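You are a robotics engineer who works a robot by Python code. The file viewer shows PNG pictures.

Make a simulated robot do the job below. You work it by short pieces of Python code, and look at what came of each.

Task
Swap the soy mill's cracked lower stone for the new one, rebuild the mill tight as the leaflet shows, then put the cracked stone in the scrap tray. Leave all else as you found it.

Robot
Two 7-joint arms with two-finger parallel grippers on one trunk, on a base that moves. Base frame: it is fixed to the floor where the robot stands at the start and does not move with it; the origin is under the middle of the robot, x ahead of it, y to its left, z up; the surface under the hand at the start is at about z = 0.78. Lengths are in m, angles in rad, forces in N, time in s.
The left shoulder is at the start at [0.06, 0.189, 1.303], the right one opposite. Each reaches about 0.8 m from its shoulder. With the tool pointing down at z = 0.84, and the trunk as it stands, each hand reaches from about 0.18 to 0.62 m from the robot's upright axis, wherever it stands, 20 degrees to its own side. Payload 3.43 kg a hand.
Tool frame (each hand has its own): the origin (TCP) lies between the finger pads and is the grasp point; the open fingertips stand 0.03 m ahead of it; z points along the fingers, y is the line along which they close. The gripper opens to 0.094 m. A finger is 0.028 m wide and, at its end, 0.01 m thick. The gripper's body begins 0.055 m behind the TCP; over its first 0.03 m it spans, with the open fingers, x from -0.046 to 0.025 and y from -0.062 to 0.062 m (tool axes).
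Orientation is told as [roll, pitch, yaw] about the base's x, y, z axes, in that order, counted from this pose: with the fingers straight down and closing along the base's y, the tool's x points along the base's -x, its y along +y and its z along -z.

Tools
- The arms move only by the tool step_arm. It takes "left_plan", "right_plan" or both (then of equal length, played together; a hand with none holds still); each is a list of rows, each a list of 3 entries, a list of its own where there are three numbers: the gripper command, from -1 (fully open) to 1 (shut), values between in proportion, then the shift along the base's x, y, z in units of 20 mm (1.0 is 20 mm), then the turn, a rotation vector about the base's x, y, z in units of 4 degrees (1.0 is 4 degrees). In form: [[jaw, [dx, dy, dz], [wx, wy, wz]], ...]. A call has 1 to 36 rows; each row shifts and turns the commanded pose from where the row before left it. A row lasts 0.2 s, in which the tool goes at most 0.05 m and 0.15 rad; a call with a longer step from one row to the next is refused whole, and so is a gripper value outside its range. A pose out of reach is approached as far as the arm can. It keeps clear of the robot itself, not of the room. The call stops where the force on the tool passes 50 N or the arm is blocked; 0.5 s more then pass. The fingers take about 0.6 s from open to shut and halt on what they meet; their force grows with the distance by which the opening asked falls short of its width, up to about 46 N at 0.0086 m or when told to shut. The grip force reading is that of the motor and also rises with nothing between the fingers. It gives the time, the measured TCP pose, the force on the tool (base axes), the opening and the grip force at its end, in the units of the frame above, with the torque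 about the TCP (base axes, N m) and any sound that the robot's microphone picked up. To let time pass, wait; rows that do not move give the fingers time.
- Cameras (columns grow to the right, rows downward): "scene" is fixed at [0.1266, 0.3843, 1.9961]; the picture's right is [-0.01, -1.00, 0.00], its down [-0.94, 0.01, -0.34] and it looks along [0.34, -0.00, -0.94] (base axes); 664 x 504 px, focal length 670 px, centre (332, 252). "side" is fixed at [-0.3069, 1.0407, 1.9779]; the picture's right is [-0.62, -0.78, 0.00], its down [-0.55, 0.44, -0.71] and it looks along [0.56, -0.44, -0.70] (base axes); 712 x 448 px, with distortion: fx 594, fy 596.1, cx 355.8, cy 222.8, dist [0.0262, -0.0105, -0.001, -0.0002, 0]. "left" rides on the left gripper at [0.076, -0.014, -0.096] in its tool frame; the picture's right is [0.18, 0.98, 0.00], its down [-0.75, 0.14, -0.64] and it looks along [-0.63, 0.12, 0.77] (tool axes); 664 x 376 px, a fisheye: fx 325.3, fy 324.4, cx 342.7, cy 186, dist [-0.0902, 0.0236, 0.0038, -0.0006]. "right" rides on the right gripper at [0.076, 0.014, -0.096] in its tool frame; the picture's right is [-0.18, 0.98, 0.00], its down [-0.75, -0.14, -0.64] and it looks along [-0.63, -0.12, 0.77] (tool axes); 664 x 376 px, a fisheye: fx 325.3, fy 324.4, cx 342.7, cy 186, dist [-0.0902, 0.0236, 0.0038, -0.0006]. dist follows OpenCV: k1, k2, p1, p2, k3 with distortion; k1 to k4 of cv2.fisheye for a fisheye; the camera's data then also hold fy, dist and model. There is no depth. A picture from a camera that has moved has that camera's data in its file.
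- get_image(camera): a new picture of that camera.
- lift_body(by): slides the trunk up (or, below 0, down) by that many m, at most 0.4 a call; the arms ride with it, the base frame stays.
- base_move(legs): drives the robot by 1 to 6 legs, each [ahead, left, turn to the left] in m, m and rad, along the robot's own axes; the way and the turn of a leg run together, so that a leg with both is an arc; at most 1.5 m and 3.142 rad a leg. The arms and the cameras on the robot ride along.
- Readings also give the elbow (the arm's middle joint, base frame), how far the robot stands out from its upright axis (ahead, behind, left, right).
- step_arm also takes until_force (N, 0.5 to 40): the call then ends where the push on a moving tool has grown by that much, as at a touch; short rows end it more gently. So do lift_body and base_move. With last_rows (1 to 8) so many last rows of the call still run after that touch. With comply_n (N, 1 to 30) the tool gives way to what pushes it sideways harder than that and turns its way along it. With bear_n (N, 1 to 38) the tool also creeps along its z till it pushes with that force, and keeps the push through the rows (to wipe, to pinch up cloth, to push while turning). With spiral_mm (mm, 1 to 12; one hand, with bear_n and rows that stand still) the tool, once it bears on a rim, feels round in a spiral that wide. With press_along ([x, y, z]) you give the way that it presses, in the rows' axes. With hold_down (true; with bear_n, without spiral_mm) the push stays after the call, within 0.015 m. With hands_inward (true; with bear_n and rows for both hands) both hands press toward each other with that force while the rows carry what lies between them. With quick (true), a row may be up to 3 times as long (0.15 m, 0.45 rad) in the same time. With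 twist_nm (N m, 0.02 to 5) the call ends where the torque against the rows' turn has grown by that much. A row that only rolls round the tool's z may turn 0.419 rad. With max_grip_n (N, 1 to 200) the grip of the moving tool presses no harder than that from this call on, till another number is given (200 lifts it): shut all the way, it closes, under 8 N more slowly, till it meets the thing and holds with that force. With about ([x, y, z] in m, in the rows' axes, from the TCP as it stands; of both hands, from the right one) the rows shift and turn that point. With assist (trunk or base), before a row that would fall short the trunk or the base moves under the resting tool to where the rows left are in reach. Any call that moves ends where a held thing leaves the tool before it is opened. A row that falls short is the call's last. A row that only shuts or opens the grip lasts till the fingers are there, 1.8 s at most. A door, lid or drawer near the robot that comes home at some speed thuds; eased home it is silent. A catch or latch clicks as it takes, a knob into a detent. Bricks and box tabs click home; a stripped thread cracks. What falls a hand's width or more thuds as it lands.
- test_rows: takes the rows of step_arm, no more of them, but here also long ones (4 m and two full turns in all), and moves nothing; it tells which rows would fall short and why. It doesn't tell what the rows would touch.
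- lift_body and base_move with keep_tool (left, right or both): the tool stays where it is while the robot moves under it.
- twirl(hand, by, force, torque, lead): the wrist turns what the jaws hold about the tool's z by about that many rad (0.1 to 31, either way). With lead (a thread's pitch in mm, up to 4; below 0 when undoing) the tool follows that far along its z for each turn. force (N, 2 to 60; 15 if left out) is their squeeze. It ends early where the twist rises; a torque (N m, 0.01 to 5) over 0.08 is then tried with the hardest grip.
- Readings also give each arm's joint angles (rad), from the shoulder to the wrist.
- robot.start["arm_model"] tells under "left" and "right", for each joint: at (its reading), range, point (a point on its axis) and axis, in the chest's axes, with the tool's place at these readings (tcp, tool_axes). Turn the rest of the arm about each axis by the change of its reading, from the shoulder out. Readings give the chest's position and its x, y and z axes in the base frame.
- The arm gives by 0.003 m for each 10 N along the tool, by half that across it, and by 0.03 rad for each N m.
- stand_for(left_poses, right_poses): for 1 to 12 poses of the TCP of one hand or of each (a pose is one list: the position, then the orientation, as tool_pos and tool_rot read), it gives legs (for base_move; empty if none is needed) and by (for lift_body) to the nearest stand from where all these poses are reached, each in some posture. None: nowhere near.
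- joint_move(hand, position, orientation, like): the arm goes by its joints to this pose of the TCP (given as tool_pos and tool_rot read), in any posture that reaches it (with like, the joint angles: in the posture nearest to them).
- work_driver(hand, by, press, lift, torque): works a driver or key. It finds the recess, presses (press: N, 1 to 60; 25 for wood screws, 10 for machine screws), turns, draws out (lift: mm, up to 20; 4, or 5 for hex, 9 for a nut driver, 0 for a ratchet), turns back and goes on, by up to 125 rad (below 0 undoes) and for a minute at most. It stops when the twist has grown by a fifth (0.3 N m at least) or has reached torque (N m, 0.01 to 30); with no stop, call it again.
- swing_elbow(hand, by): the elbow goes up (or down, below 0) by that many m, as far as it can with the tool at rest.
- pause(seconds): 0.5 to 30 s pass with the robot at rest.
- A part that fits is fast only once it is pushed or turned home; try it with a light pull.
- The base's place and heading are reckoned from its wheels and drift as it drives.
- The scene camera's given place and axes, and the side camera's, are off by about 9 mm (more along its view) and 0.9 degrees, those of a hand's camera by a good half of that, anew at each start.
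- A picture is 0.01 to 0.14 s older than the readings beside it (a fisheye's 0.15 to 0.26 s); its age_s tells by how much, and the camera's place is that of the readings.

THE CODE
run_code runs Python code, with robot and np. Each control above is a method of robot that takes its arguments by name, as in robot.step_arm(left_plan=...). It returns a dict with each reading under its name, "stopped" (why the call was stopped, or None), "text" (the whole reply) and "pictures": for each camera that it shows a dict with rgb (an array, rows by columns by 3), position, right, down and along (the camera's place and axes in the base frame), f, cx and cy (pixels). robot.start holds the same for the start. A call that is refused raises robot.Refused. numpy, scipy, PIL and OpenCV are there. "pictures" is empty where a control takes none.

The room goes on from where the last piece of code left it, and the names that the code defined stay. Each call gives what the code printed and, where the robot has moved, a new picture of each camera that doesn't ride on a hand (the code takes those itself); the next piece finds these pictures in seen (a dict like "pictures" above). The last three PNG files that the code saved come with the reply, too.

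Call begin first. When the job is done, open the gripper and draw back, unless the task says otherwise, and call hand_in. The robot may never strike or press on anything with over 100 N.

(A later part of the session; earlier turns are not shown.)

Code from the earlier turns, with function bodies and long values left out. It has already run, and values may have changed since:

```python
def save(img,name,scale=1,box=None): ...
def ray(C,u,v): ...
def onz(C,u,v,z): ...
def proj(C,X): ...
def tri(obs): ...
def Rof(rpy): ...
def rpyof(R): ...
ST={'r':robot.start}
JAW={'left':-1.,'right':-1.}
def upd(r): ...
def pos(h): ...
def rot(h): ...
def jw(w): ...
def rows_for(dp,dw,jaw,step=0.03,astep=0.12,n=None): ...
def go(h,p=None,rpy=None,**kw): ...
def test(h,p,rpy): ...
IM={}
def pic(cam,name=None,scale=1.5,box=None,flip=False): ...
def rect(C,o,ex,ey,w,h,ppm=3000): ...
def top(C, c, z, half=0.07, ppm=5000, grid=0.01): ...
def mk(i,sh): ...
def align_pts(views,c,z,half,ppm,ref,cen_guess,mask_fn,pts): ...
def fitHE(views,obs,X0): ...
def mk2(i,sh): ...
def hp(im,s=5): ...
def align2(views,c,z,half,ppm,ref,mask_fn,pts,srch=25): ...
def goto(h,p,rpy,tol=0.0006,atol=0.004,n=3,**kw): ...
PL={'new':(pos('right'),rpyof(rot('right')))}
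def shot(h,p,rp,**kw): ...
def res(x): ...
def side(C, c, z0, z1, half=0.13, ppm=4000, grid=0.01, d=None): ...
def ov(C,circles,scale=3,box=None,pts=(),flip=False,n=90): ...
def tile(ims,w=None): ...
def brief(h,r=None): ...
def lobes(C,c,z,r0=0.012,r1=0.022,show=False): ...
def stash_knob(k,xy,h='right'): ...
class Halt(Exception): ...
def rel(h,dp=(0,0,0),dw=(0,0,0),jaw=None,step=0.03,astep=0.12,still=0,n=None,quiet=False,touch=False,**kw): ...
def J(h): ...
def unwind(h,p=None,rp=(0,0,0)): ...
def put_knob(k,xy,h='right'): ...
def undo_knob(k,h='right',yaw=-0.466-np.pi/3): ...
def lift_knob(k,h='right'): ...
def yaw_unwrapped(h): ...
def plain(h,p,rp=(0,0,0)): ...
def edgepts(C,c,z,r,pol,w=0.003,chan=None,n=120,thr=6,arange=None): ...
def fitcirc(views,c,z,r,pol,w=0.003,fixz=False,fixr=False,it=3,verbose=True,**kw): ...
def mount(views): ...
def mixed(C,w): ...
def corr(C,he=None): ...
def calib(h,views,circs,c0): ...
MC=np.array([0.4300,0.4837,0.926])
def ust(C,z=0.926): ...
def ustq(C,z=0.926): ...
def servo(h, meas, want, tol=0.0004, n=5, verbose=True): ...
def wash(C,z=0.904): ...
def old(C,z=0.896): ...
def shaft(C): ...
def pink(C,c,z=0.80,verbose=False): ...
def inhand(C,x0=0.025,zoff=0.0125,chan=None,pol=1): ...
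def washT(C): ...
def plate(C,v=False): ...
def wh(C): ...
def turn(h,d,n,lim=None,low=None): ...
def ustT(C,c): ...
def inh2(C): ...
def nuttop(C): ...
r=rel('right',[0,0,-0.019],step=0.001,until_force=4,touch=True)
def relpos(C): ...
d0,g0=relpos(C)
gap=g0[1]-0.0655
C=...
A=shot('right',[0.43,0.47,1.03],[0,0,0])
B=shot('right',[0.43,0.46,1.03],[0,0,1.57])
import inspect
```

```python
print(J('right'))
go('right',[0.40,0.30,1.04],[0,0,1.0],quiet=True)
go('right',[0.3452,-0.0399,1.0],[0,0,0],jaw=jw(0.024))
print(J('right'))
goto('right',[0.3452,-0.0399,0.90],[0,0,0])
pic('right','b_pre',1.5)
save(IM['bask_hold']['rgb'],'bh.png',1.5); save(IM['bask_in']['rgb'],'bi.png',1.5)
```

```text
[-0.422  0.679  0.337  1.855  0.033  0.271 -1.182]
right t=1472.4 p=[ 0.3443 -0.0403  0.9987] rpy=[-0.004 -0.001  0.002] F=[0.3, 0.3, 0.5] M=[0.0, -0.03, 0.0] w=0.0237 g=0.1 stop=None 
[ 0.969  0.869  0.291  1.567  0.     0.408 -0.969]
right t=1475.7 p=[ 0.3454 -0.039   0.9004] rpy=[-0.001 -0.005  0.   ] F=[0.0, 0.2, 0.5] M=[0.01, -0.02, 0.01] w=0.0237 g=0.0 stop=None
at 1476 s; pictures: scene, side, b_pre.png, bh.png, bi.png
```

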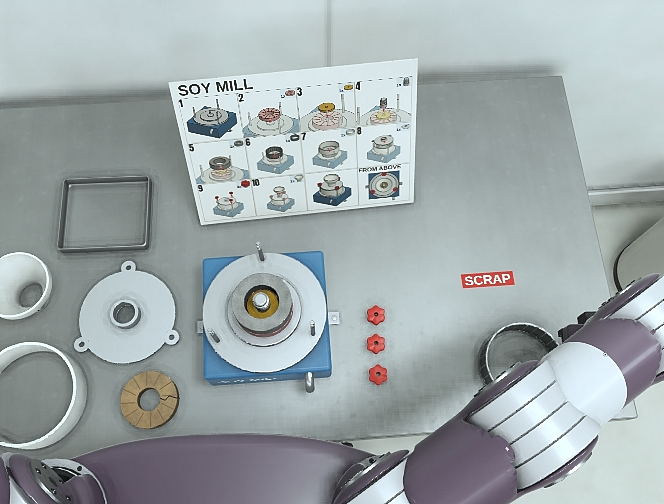

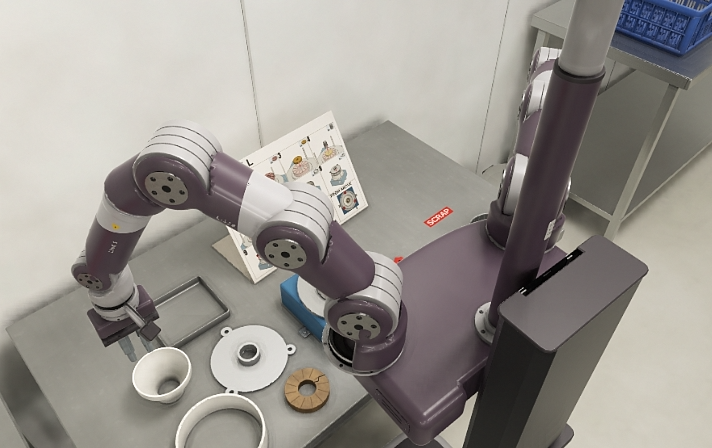

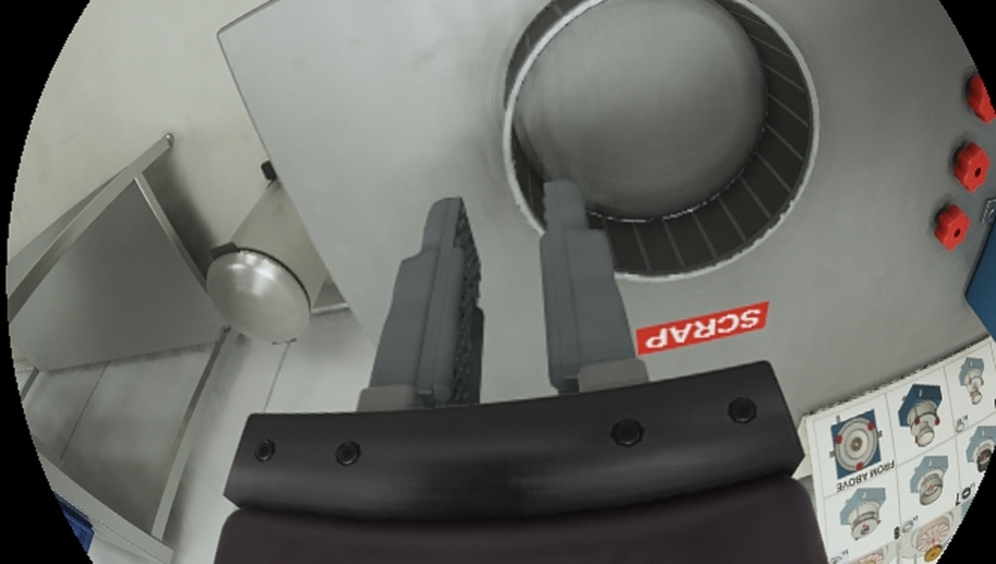

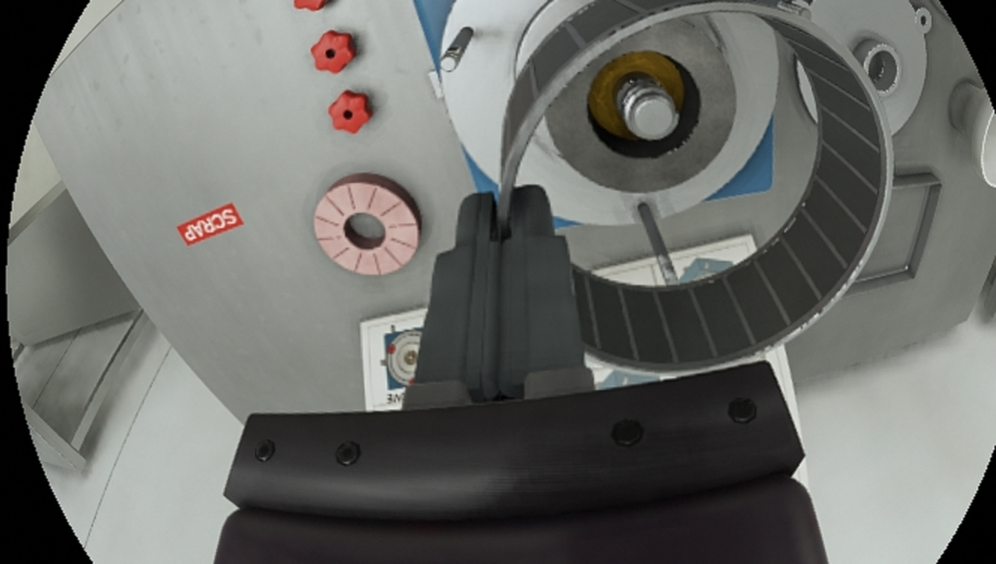

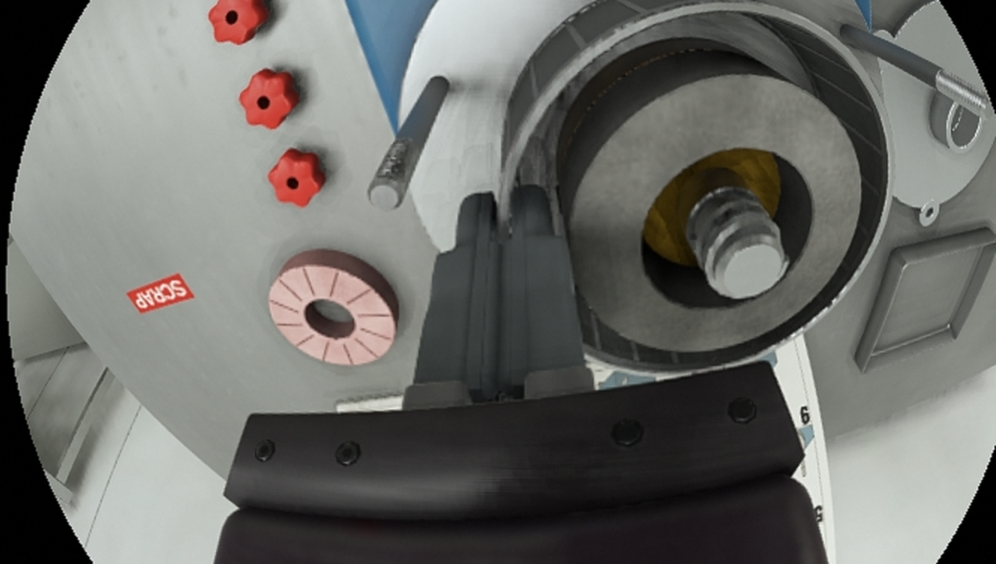

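```python
goto('right',PL['bask'][0],[0,0,0],until_force=6)
rel('right',jaw=1,still=6,max_grip_n=30)
C=pic('right','b_grip',1.5)
def blend(A,B,name,scale=1.5):
    a=A['rgb'].astype(float).mean(2);b=B['rgb'].astype(float).mean(2)
    save(np.dstack([a,b,b]).clip(0,255).astype(np.uint8),name+'.png',scale)
rel('right',[0,0,0.03],step=0.01,still=2)
C=pic('right','b_up',1.5)
blend(C,IM['bask_hold'],'bl')
```

```text
right t=1480.0 p=[ 0.3448 -0.0397  0.846 ] rpy=[ 0.001 -0.003  0.001] F=[0.4, 0.0, 0.5] M=[-0.01, -0.02, 0.02] w=0.0237 g=0.0 stop=None 
right t=1482.4 p=[ 0.3448 -0.0391  0.8457] rpy=[ 0.002  0.001 -0.001] F=[0.1, 0.8, -0.4] M=[-0.04, 0.0, -0.04] w=0.0041 g=27.8 stop=None 
right t=1483.5 p=[ 0.3436 -0.0395  0.8765] rpy=[-0.001 -0.001  0.001] F=[0.9, 0.1, -0.5] M=[-0.1, 0.0, -0.02] w=0.0041 g=28.3 stop=None 
at 1484 s; pictures: scene, side, b_grip.png, b_up.png, bl.png
```

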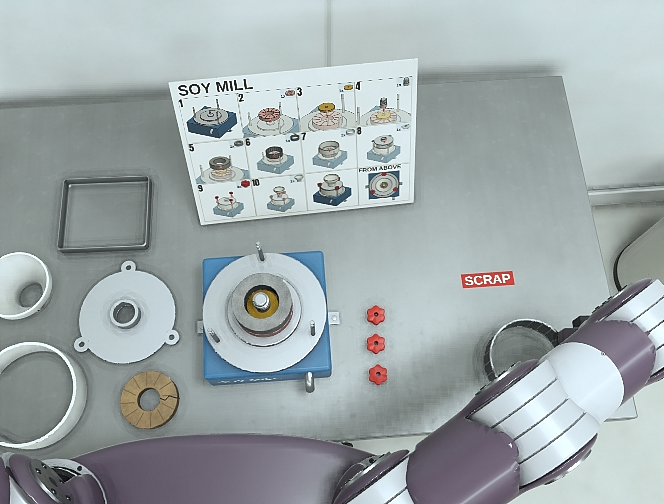

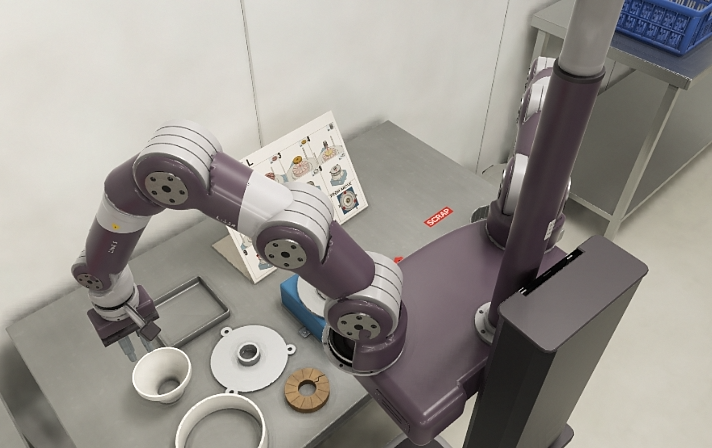

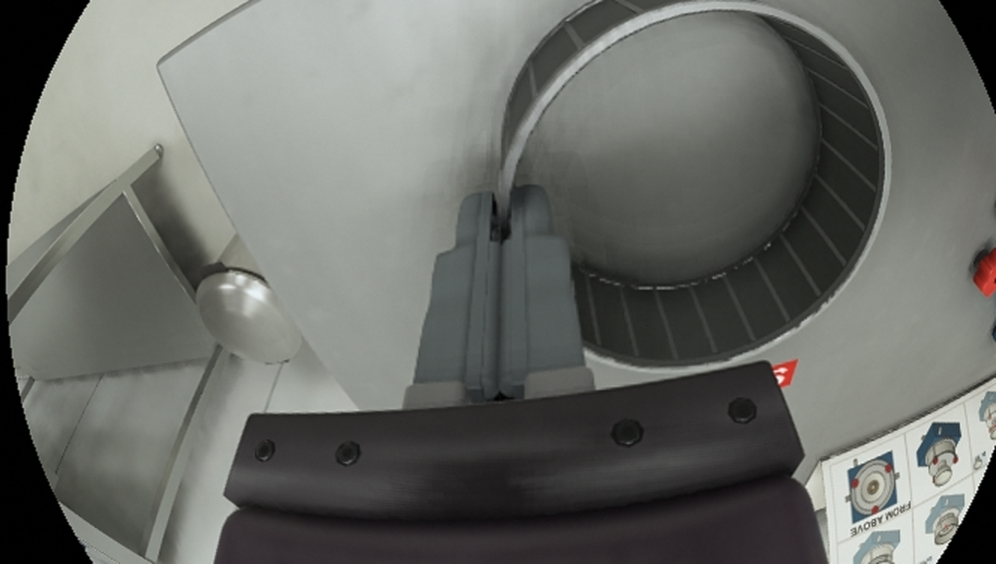

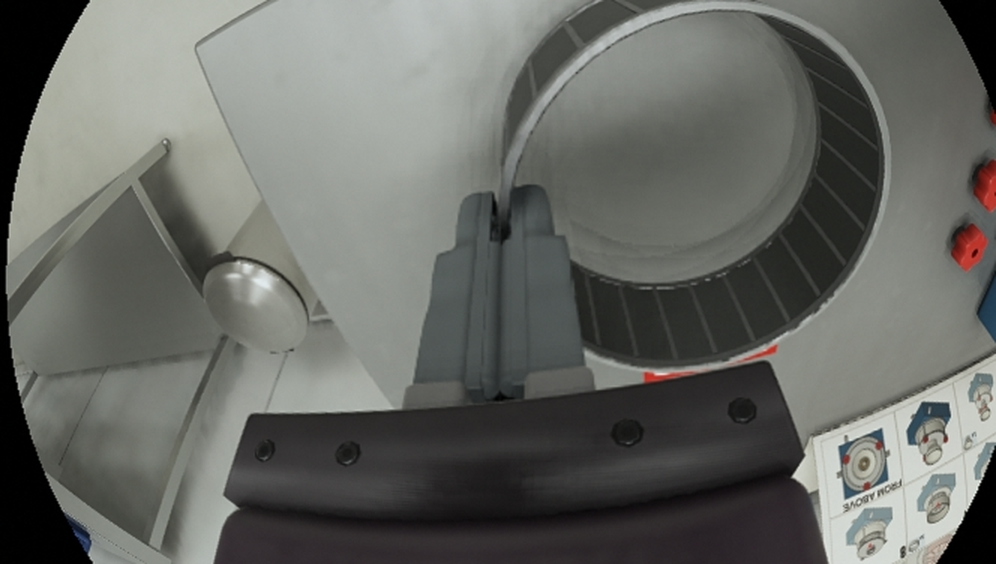

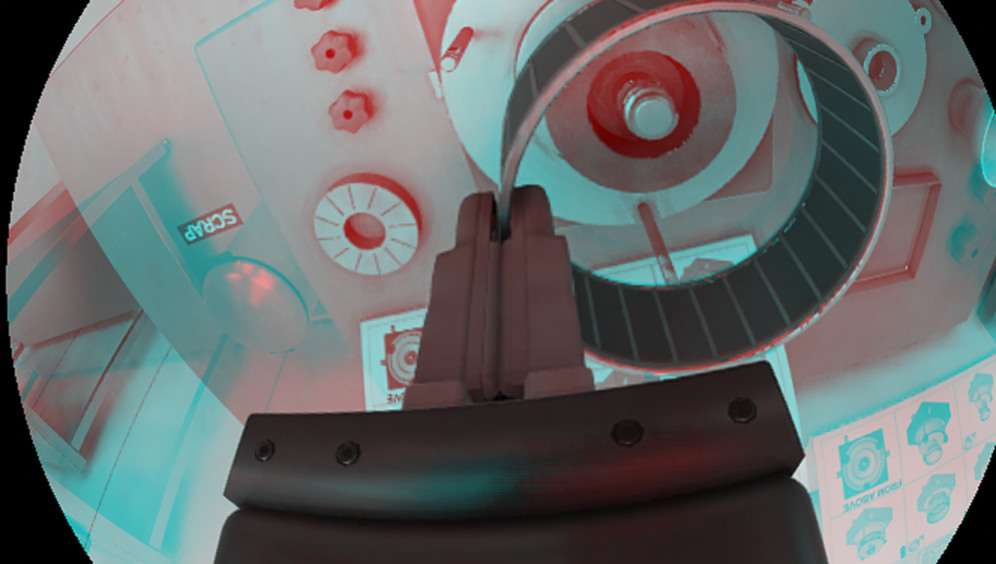

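```python
C=IM['b_up']
x=fitcirc([C],C['tp'][:2]+[0,0.068],C['tp'][2]-0.0145,0.067,1,fixr=True);print(x[:3]-C['tp'])
for k in ['bask_hold','bask_in']:
    C=IM[k];x=fitcirc([C],C['tp'][:2]+[0,0.068],C['tp'][2]-0.0135,0.067,1,fixr=True);print(k,x[:3]-C['tp'])
go('right',[0.3452,-0.0399,1.04],[0,0,0],quiet=True)
goto('right',[0.430,0.4157,1.04],[0,0,0],step=0.025)
goto('right',[0.430,0.4157,1.005],[0,0,0],until_force=5)
C=pic('right','b_over',1.5)
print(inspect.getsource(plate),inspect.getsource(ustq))
x=fitcirc([C],C['tp'][:2]+[0,0.068],C['tp'][2]-0.0145,0.067,1,fixr=True);print(x[:3]-C['tp'])
print(ustq(C))
```

```text
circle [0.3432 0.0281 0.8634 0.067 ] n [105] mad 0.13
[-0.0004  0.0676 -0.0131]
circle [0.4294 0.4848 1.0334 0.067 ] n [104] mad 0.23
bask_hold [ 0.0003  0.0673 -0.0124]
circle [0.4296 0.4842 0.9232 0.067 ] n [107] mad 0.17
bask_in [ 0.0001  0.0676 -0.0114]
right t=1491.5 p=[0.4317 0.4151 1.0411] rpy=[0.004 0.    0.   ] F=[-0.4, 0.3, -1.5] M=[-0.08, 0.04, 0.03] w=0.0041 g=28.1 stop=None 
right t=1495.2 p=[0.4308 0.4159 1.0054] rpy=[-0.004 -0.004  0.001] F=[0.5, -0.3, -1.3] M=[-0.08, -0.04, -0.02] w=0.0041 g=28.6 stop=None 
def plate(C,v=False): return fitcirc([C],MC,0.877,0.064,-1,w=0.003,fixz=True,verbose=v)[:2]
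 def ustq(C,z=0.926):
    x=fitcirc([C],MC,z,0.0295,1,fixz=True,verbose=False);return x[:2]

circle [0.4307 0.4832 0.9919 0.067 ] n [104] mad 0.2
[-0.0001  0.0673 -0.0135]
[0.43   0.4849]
at 1495 s; pictures: scene, side, b_over.png
```

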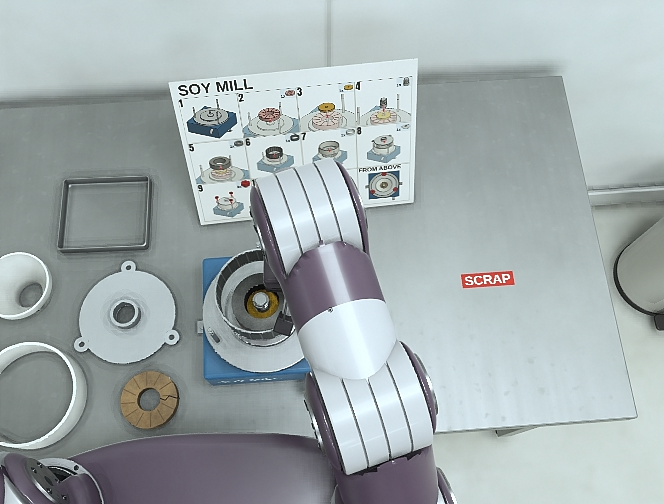

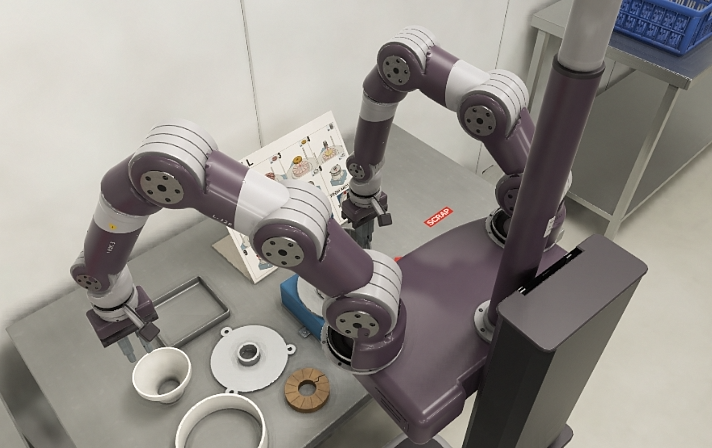

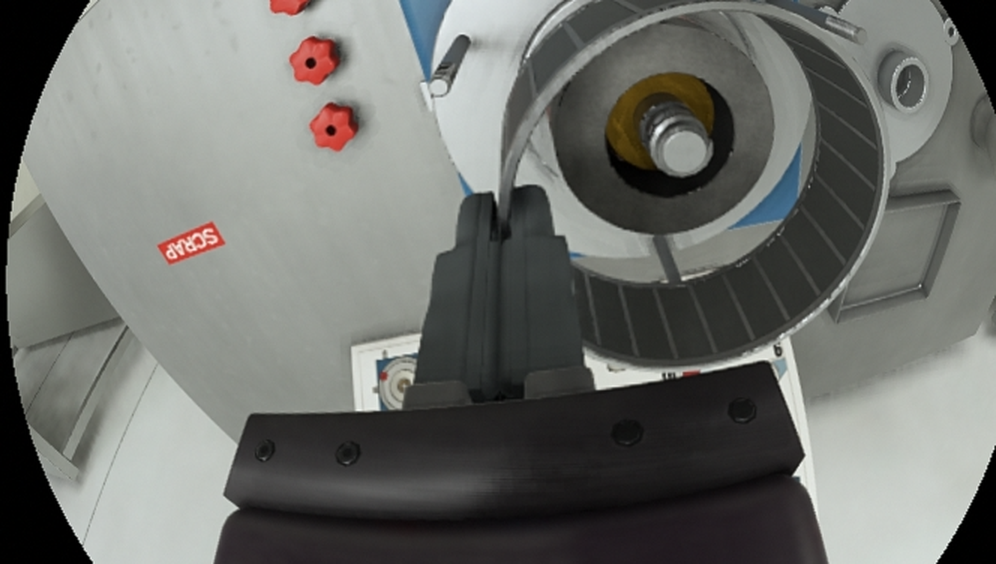

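```python
C=IM['bask_in'];print('ref TCP-ust',C['tp'][:2]-ustq(C))
goto('right',[0.4298,0.4166,0.950],[0,0,0],until_force=4,step=0.01)
C=servo('right',ustq,[-0.0000,-0.0675],tol=0.0006,n=3)
r=rel('right',[0,0,-0.020],step=0.002,until_force=4,touch=True,still=2)
C=pic('right','b_seat',1.5);blend(C,IM['bask_in'],'bl')
x=fitcirc([C],C['tp'][:2]+[0,0.068],C['tp'][2]-0.0135,0.067,1,fixr=True);print(x[:3]-C['tp'],ustq(C))
```

```text
ref TCP-ust [-0.0013 -0.068 ]
right t=1499.6 p=[0.4307 0.4157 0.9508] rpy=[-0.001  0.003  0.006] F=[0.4, -0.3, -1.4] M=[-0.09, 0.01, 0.0] w=0.0041 g=28.0 stop=None 
servo err [1.3 1.3] z 0.9508
servo err [-0.9 -0.7] z 0.9517
servo err [-0.   0.4] z 0.9517
right t=1503.7 p=[0.4321 0.4158 0.9353] rpy=[0.    0.001 0.006] F=[0.5, -0.2, 0.0] M=[-0.03, -0.01, -0.02] w=0.0041 g=28.5 stop=stopped in row 10 (right hand): FORCE 
circle [0.4313 0.4835 0.9225 0.067 ] n [106] mad 0.2
[-0.0008  0.0677 -0.0128] [0.4312 0.4836]
at 1504 s; pictures: scene, side, b_seat.png, bl.png
```

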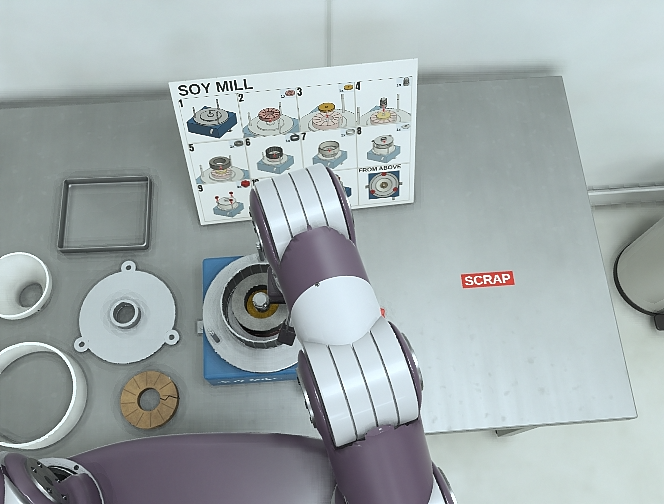

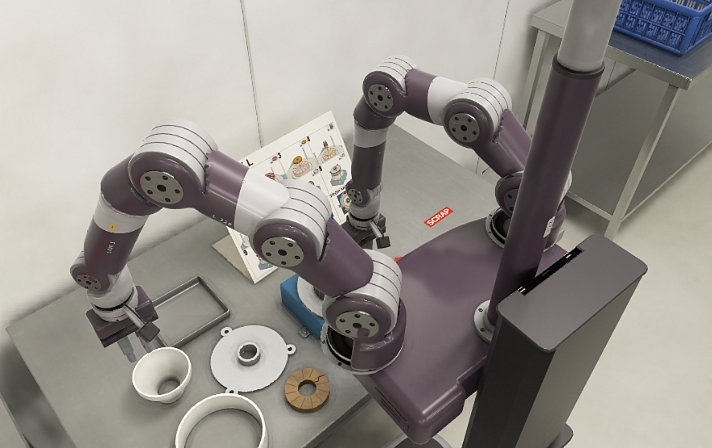

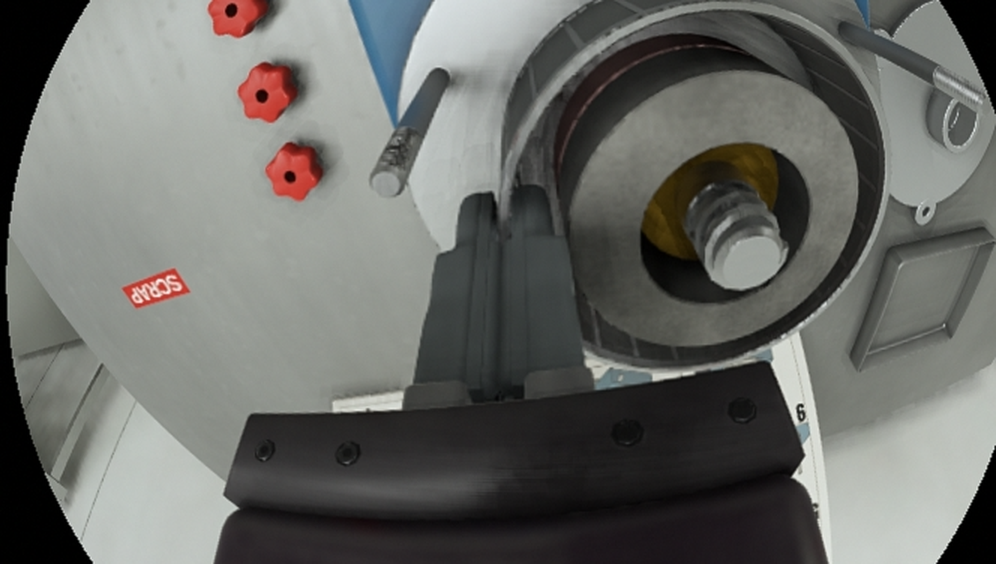

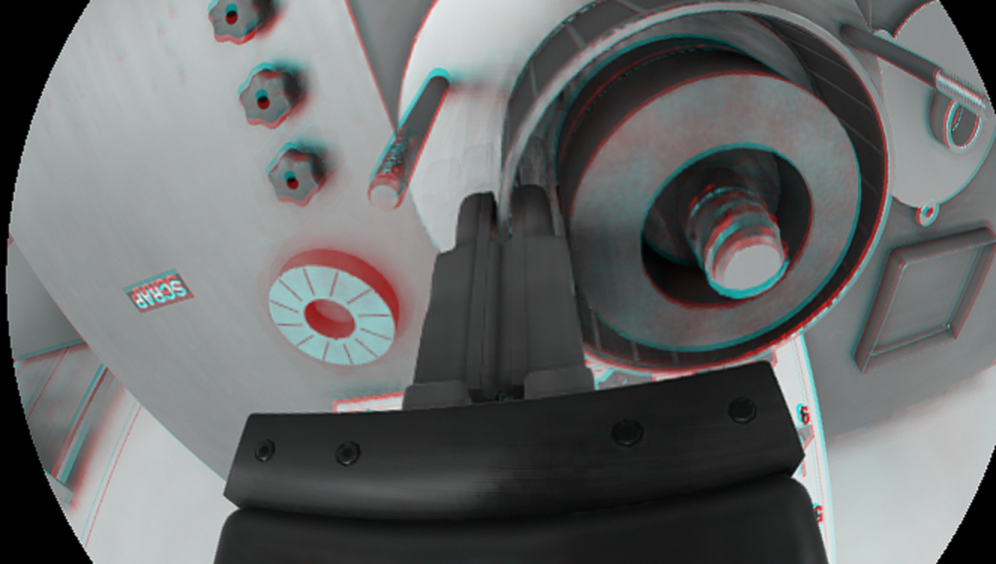

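```python
rel('right',jaw=jw(0.010),still=5)
rel('right',[0,0,0.03],step=0.005,until_force=5)
C=shot('right',[0.45,0.47,1.03],[0,0,0]);IM['bA']=C;save(C['rgb'],'bA.png',1.5)
x=fitcirc([C],MC,0.9225,0.067,1,fixr=True);print(ustq(C))
go('right',[0.38,0.18,1.05],[0,0,0],jaw=jw(0.046))
goto('left',[PL['hous'][0][0],PL['hous'][0][1],1.0],[0,0,0],jaw=jw(0.024))
print(J('left'))
goto('left',[PL['hous'][0][0],PL['hous'][0][1],0.90],[0,0,0])
pic('left','h_pre',1.5)
save(IM['hous_in']['rgb'],'hi.png',1.5)
```

```text
right t=1505.3 p=[0.4317 0.4158 0.9355] rpy=[0.    0.001 0.006] F=[1.0, -0.2, 0.7] M=[-0.07, 0.03, 0.0] w=0.0099 g=0.1 stop=None 
right t=1506.9 p=[0.4299 0.4158 0.9665] rpy=[0.    0.001 0.006] F=[0.7, -0.5, -0.7] M=[0.03, 0.01, -0.01] w=0.0099 g=0.0 stop=None 
circle [0.4307 0.4857 0.9223 0.067 ] n [78] mad 0.2
[0.4296 0.4875]
right t=1510.8 p=[0.378  0.1789 1.0489] rpy=[ 0.002 -0.006  0.005] F=[-0.7, 0.3, 0.0] M=[-0.03, 0.02, -0.02] w=0.0458 g=0.1 stop=None 
left t=1513.7 p=[0.2992 0.9802 0.9989] rpy=[0.002 0.003 0.007] F=[0.3, 0.3, -0.7] M=[0.01, 0.02, 0.03] w=0.0238 g=0.1 stop=None 
[ 0.986  0.75   0.328  1.866 -0.01   0.195 -0.97 ]
left t=1516.7 p=[0.2983 0.9806 0.9006] rpy=[ 0.003  0.    -0.002] F=[-0.4, -0.7, 0.5] M=[-0.02, -0.02, 0.01] w=0.0238 g=0.1 stop=None
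at 1517 s; pictures: scene, side, bA.png, h_pre.png, hi.png
```

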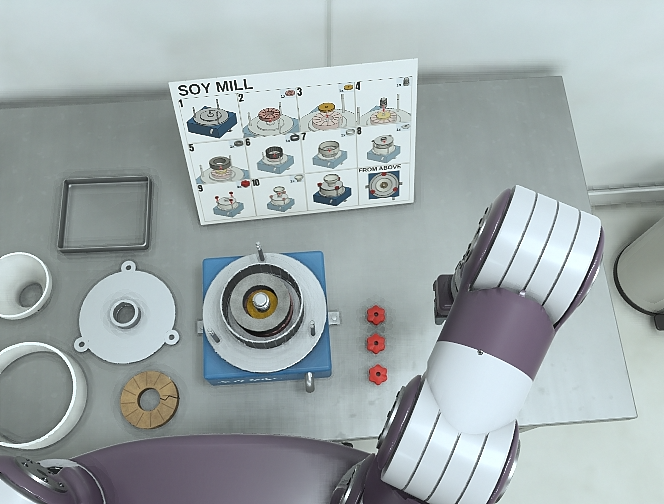

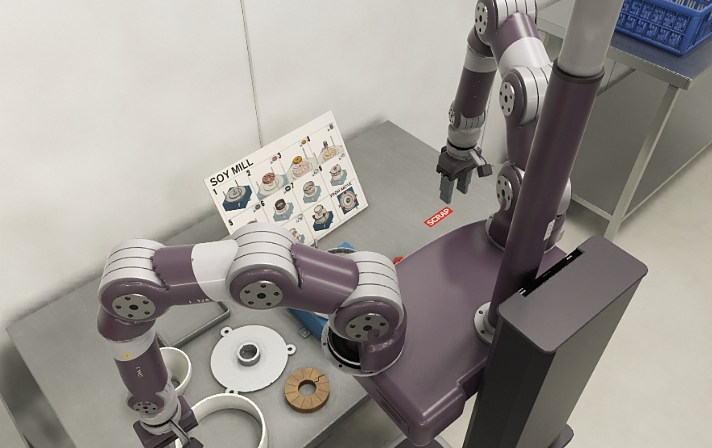

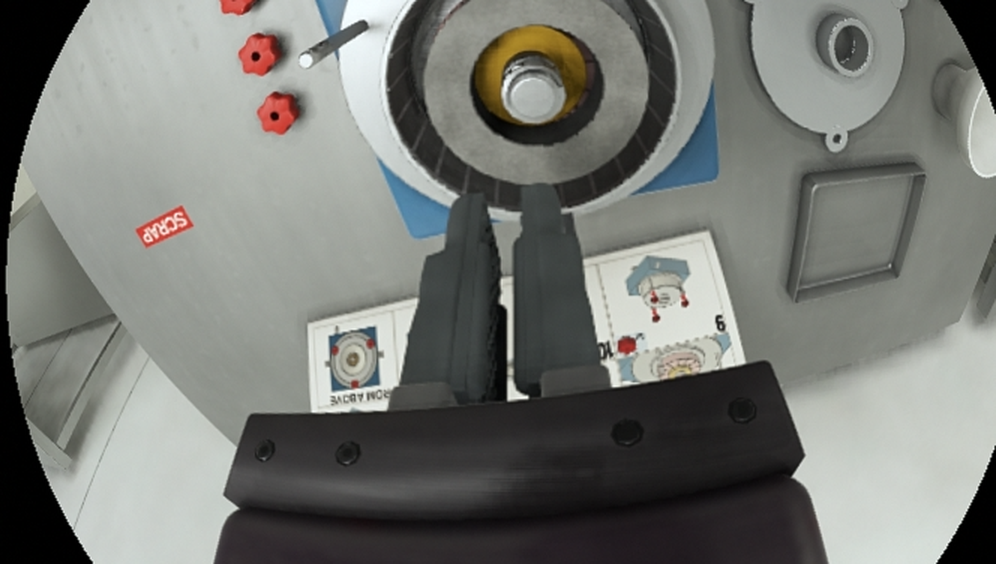

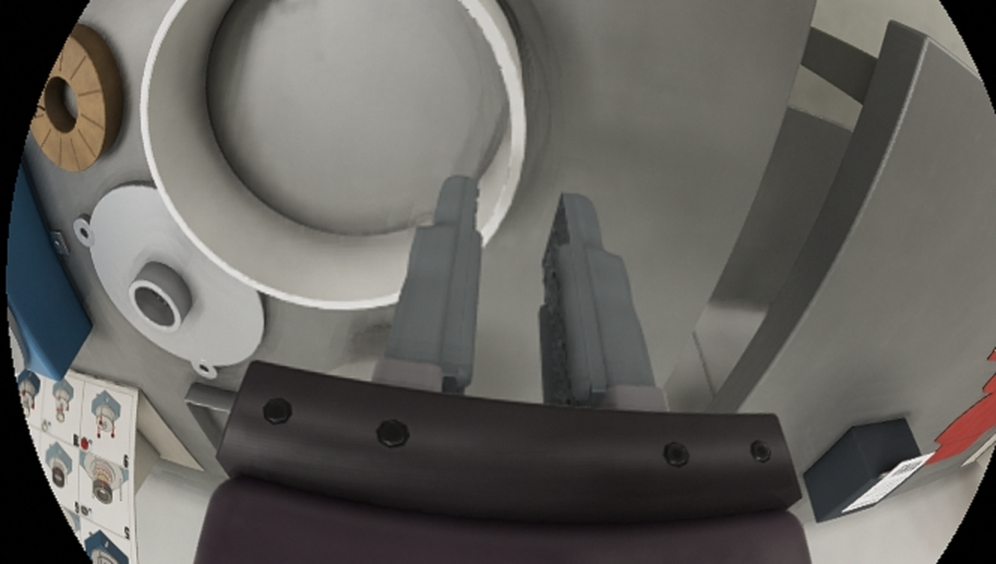

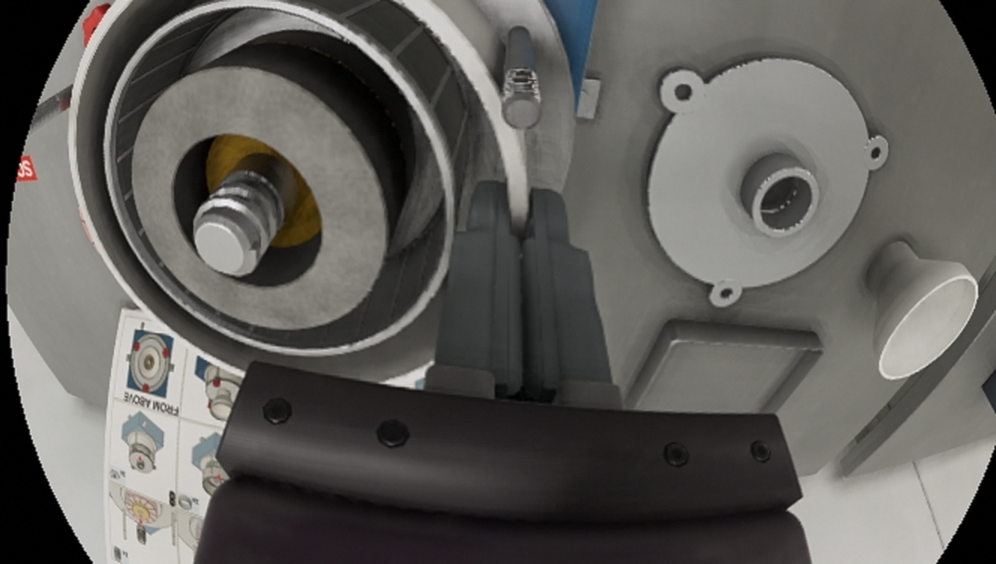

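```python
def meas_all(C):
    n=nuttop(C)
    a=fitcirc([C],MC,0.926,0.0295,1,fixz=True,verbose=False)
    b=fitcirc([C],MC,0.926,0.05,-1,fixz=True,verbose=False)
    c=fitcirc([C],MC,0.9222,0.067,1,fixz=True,verbose=False)
    print('nut',n,'hole',a,'outer',b,'bask',c)
meas_all(IM['bA']);meas_all(IM['b_seat'])
A=shot('right',[0.40,0.48,1.02],[0,0,0],jaw=-1);meas_all(A);save(A['rgb'],'A.png',1.5)
B=shot('right',[0.43,0.455,1.02],[0,0,1.57]);meas_all(B);save(B['rgb'],'B.png',1.5)
for k in ['nA4','nB4','oA','oB']:
    try: print(k);meas_all(IM[k])
    except Exception as e: print(e)
```

```text
nut [0.429  0.4849] hole [0.4296 0.4875 0.926  0.0295] outer [0.4299 0.4876 0.926  0.0503] bask [0.4306 0.4857 0.9222 0.0671]
nut [0.431  0.4838] hole [0.4312 0.4836 0.926  0.0295] outer [0.4312 0.4839 0.926  0.0508] bask [0.4314 0.4837 0.9222 0.0671]
nut [0.4311 0.4832] hole [0.4308 0.4863 0.926  0.0296] outer [0.4308 0.4864 0.926  0.0505] bask [0.4312 0.4844 0.9222 0.0667]
nut [0.4305 0.4832] hole [0.4299 0.4857 0.926  0.0294] outer [0.4298 0.4856 0.926  0.0502] bask [0.4305 0.4829 0.9222 0.0663]
nA4
nut [0.4303 0.4827] hole [0.4274 0.4839 0.926  0.0288] outer [0.4287 0.4842 0.926  0.0523] bask [0.4293 0.4834 0.9222 0.0662]
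nB4
nut [0.429  0.4824] hole [0.4296 0.486  0.926  0.0285] outer [0.427  0.48   0.926  0.0471] bask [0.4297 0.4845 0.9222 0.0661]
oA
nut [0.431  0.4842] hole [0.4296 0.4848 0.926  0.0295] outer [0.4297 0.4849 0.926  0.0503] bask [0.4295 0.485  0.9222 0.0668]
oB
nut [0.43   0.4842] hole [0.4303 0.4843 0.926  0.0293] outer [0.4303 0.4841 0.926  0.05  ] bask [0.4305 0.4842 0.9222 0.0666]
at 1523 s; pictures: scene, side, A.png, B.png
```

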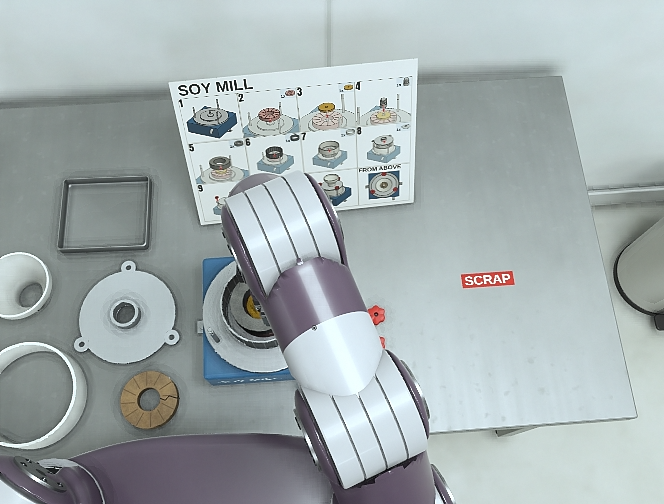

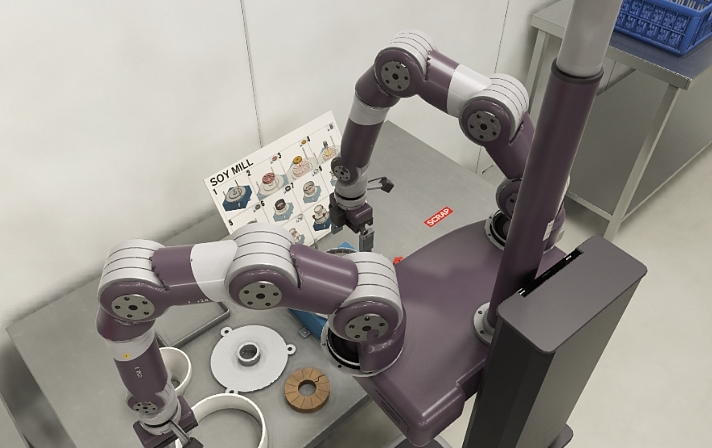

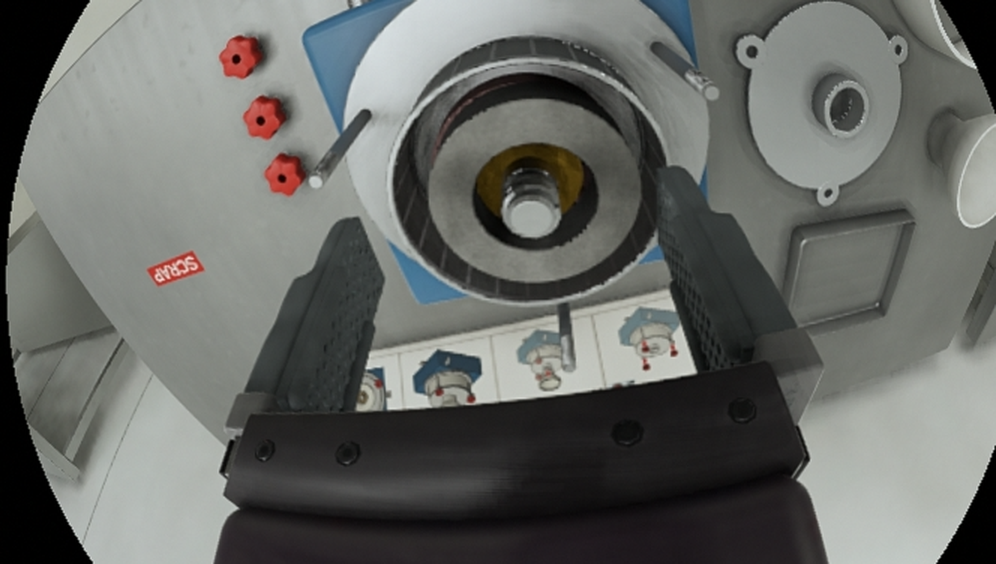

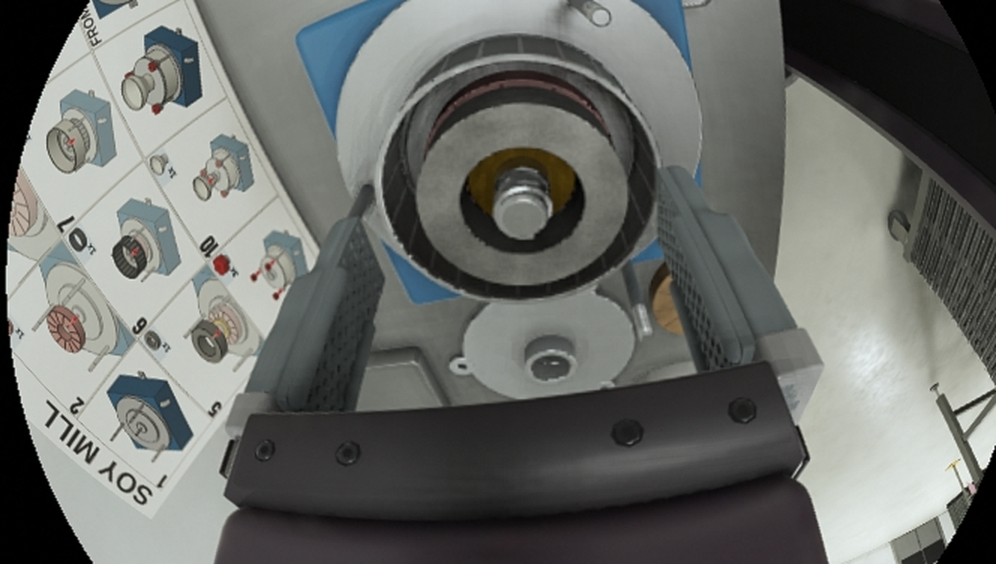

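```python
go('right',[0.43,0.53,1.02],[0,0,0],jaw=jw(0.018),quiet=True)
goto('right',[0.4303,0.5575,0.975],[0,0,0],until_force=4)
def off(C):
    n=nuttop(C);a=fitcirc([C],MC+[0,0.001],0.926,0.0295,1,w=0.004,fixz=True,verbose=False);b=fitcirc([C],MC+[0,0.001],0.926,0.05,-1,w=0.004,fixz=True,verbose=False)
    c=fitcirc([C],MC,0.9222,0.067,1,fixz=True,verbose=False)
    print('tcp-nut',((C['tp'][:2]-n)*1000).round(1),'z',C['tp'][2],'hole',((a[:2]-n)*1000).round(1),'outer',((b[:2]-n)*1000).round(1),'bask',((c[:2]-n)*1000).round(1));return n,a,b,c
off(pic('right'))
goto('right',[0.4303,0.5575,0.951],[0,0,0],until_force=3,step=0.005)
off(pic('right','u0',1.5))
```

```text
right t=1530.1 p=[0.4287 0.5561 0.9756] rpy=[ 0.005 -0.002 -0.009] F=[-0.1, 0.8, 0.3] M=[-0.05, -0.01, -0.01] w=0.0178 g=0.0 stop=None 
Traceback (most recent call last):
  File "code112", line 7, in <module>
    off(pic('right'))
    ~~~^^^^^^^^^^^^^^
  File "code112", line 4, in off
    n=nuttop(C);a=fitcirc([C],MC+[0,0.001],0.926,0.0295,1,w=0.004,fixz=True,verbose=False);b=fitcirc([C],MC+[0,0.001],0.926,0.05,-1,w=0.004,fixz=True,verbose=False)
                              ~~^~~~~~~~~~
ValueError: operands could not be broadcast together with shapes (3,) (2,)
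at 1530 s; pictures: scene, side
```

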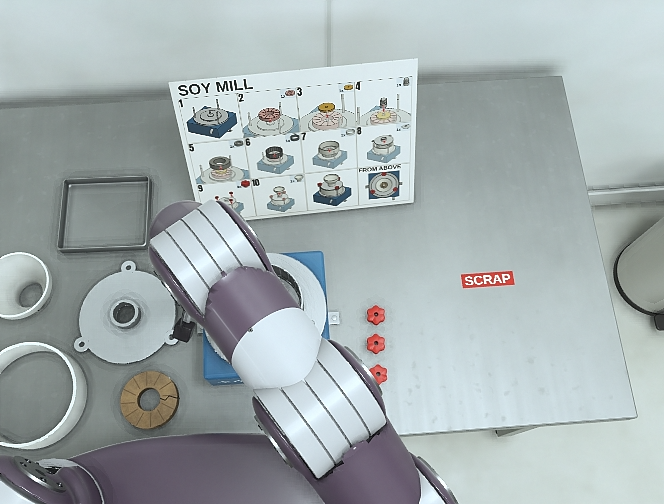

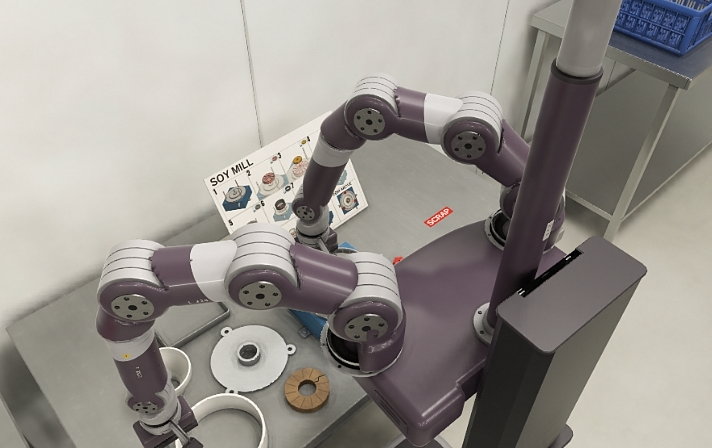

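```python
M2=np.array(MC[:2])
def off(C):
    n=nuttop(C);a=fitcirc([C],M2+[0,0.001],0.926,0.0295,1,w=0.004,fixz=True,verbose=False);b=fitcirc([C],M2+[0,0.001],0.926,0.05,-1,w=0.004,fixz=True,verbose=False)
    c=fitcirc([C],M2,0.9222,0.067,1,fixz=True,verbose=False)
    print('tcp-nut',((C['tp'][:2]-n)*1000).round(1),'z',C['tp'][2],'hole',((a[:2]-n)*1000).round(1),'outer',((b[:2]-n)*1000).round(1),'bask',((c[:2]-n)*1000).round(1));return n,a,b,c
off(pic('right'))
goto('right',[0.4303,0.5575,0.951],[0,0,0],until_force=3,step=0.005)
off(pic('right','u0',1.5))
```

```text
tcp-nut [ 1.6 73.4] z 0.9756 hole [0.6 2.5] outer [0.5 2.7] bask [1.2 1. ]
right t=1532.0 p=[0.4293 0.5585 0.9528] rpy=[ 0.002  0.006 -0.001] F=[-0.5, -1.0, 0.2] M=[0.0, -0.01, 0.03] w=0.0178 g=0.0 stop=stopped in row 5 (right hand): FORCE 
Traceback (most recent call last):
  File "code113", line 7, in <module>
    goto('right',[0.4303,0.5575,0.951],[0,0,0],until_force=3,step=0.005)
    ~~~~^^^^^^^^^^^^^^^^^^^^^^^^^^^^^^^^^^^^^^^^^^^^^^^^^^^^^^^^^^^^^^^^
  File "code14", line 4, in goto
    r=go(h,p,rpy,quiet=True,**kw)
  File "code3", line 35, in go
    return rel(h,dp,dw,**kw)
  File "code30", line 11, in rel
    if bad: raise Halt('move stopped')
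            ^^^^^^^^^^^^^^^^^^^^^^^^^^
Halt: move stopped
at 1532 s; pictures: scene, side
```

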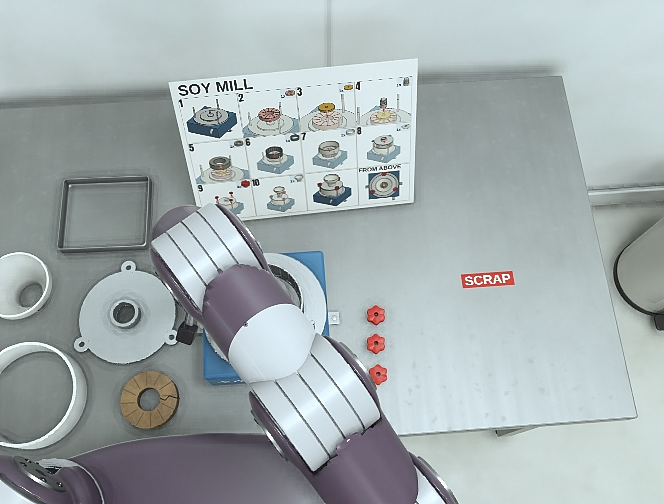

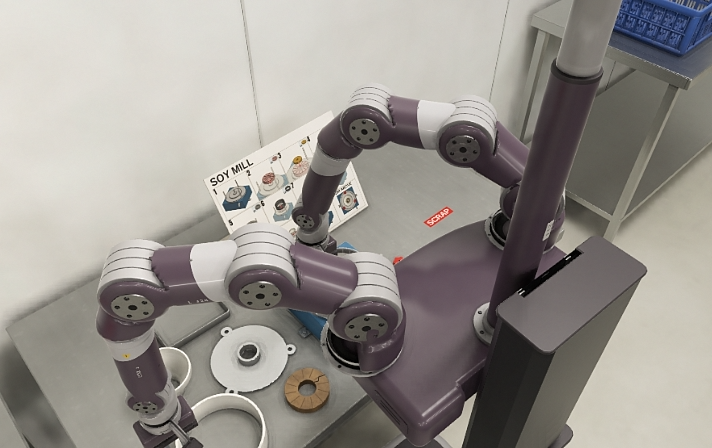

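```python
off(pic('right','u0',1.5))
for i in range(10):
    rel('right',[0,-0.001,0],still=2,quiet=True,until_force=6)
    n,a,b,c=off(pic('right'))
    if (a[1]+b[1])/2-n[1]<0.0007: break
brief('right');pic('right','u1',1.5)
```

```text
tcp-nut [ 0.3 75.7] z 0.9528 hole [0.5 2.3] outer [0.3 2.4] bask [0.9 0.8]
tcp-nut [ 0.8 74.2] z 0.9522 hole [0.6 2.3] outer [0.5 2.4] bask [0.9 0.7]
tcp-nut [ 0.5 73.5] z 0.9527 hole [0.5 2.2] outer [0.4 2.5] bask [0.9 0.9]
tcp-nut [ 1.4 72.4] z 0.9527 hole [0.4 2.3] outer [0.4 2.4] bask [0.8 0.8]
tcp-nut [ 1.1 72.4] z 0.9536 hole [0.6 2. ] outer [0.6 2.3] bask [0.9 1. ]
tcp-nut [ 1.2 70.7] z 0.9517 hole [0.4 1.4] outer [0.3 1.5] bask [0.8 0.9]
tcp-nut [ 2.  68.8] z 0.9516 hole [ 0.6 -0.2] outer [ 0.5 -0.1] bask [0.8 0.8]
right t=1536.7 p=[0.4305 0.5523 0.9516] rpy=[ 0.004  0.006 -0.001] F=[0.1, 1.1, -0.4] M=[0.03, 0.0, 0.0] w=0.0181 g=0.0 stop=None
at 1537 s; pictures: scene, side, u0.png, u1.png
```

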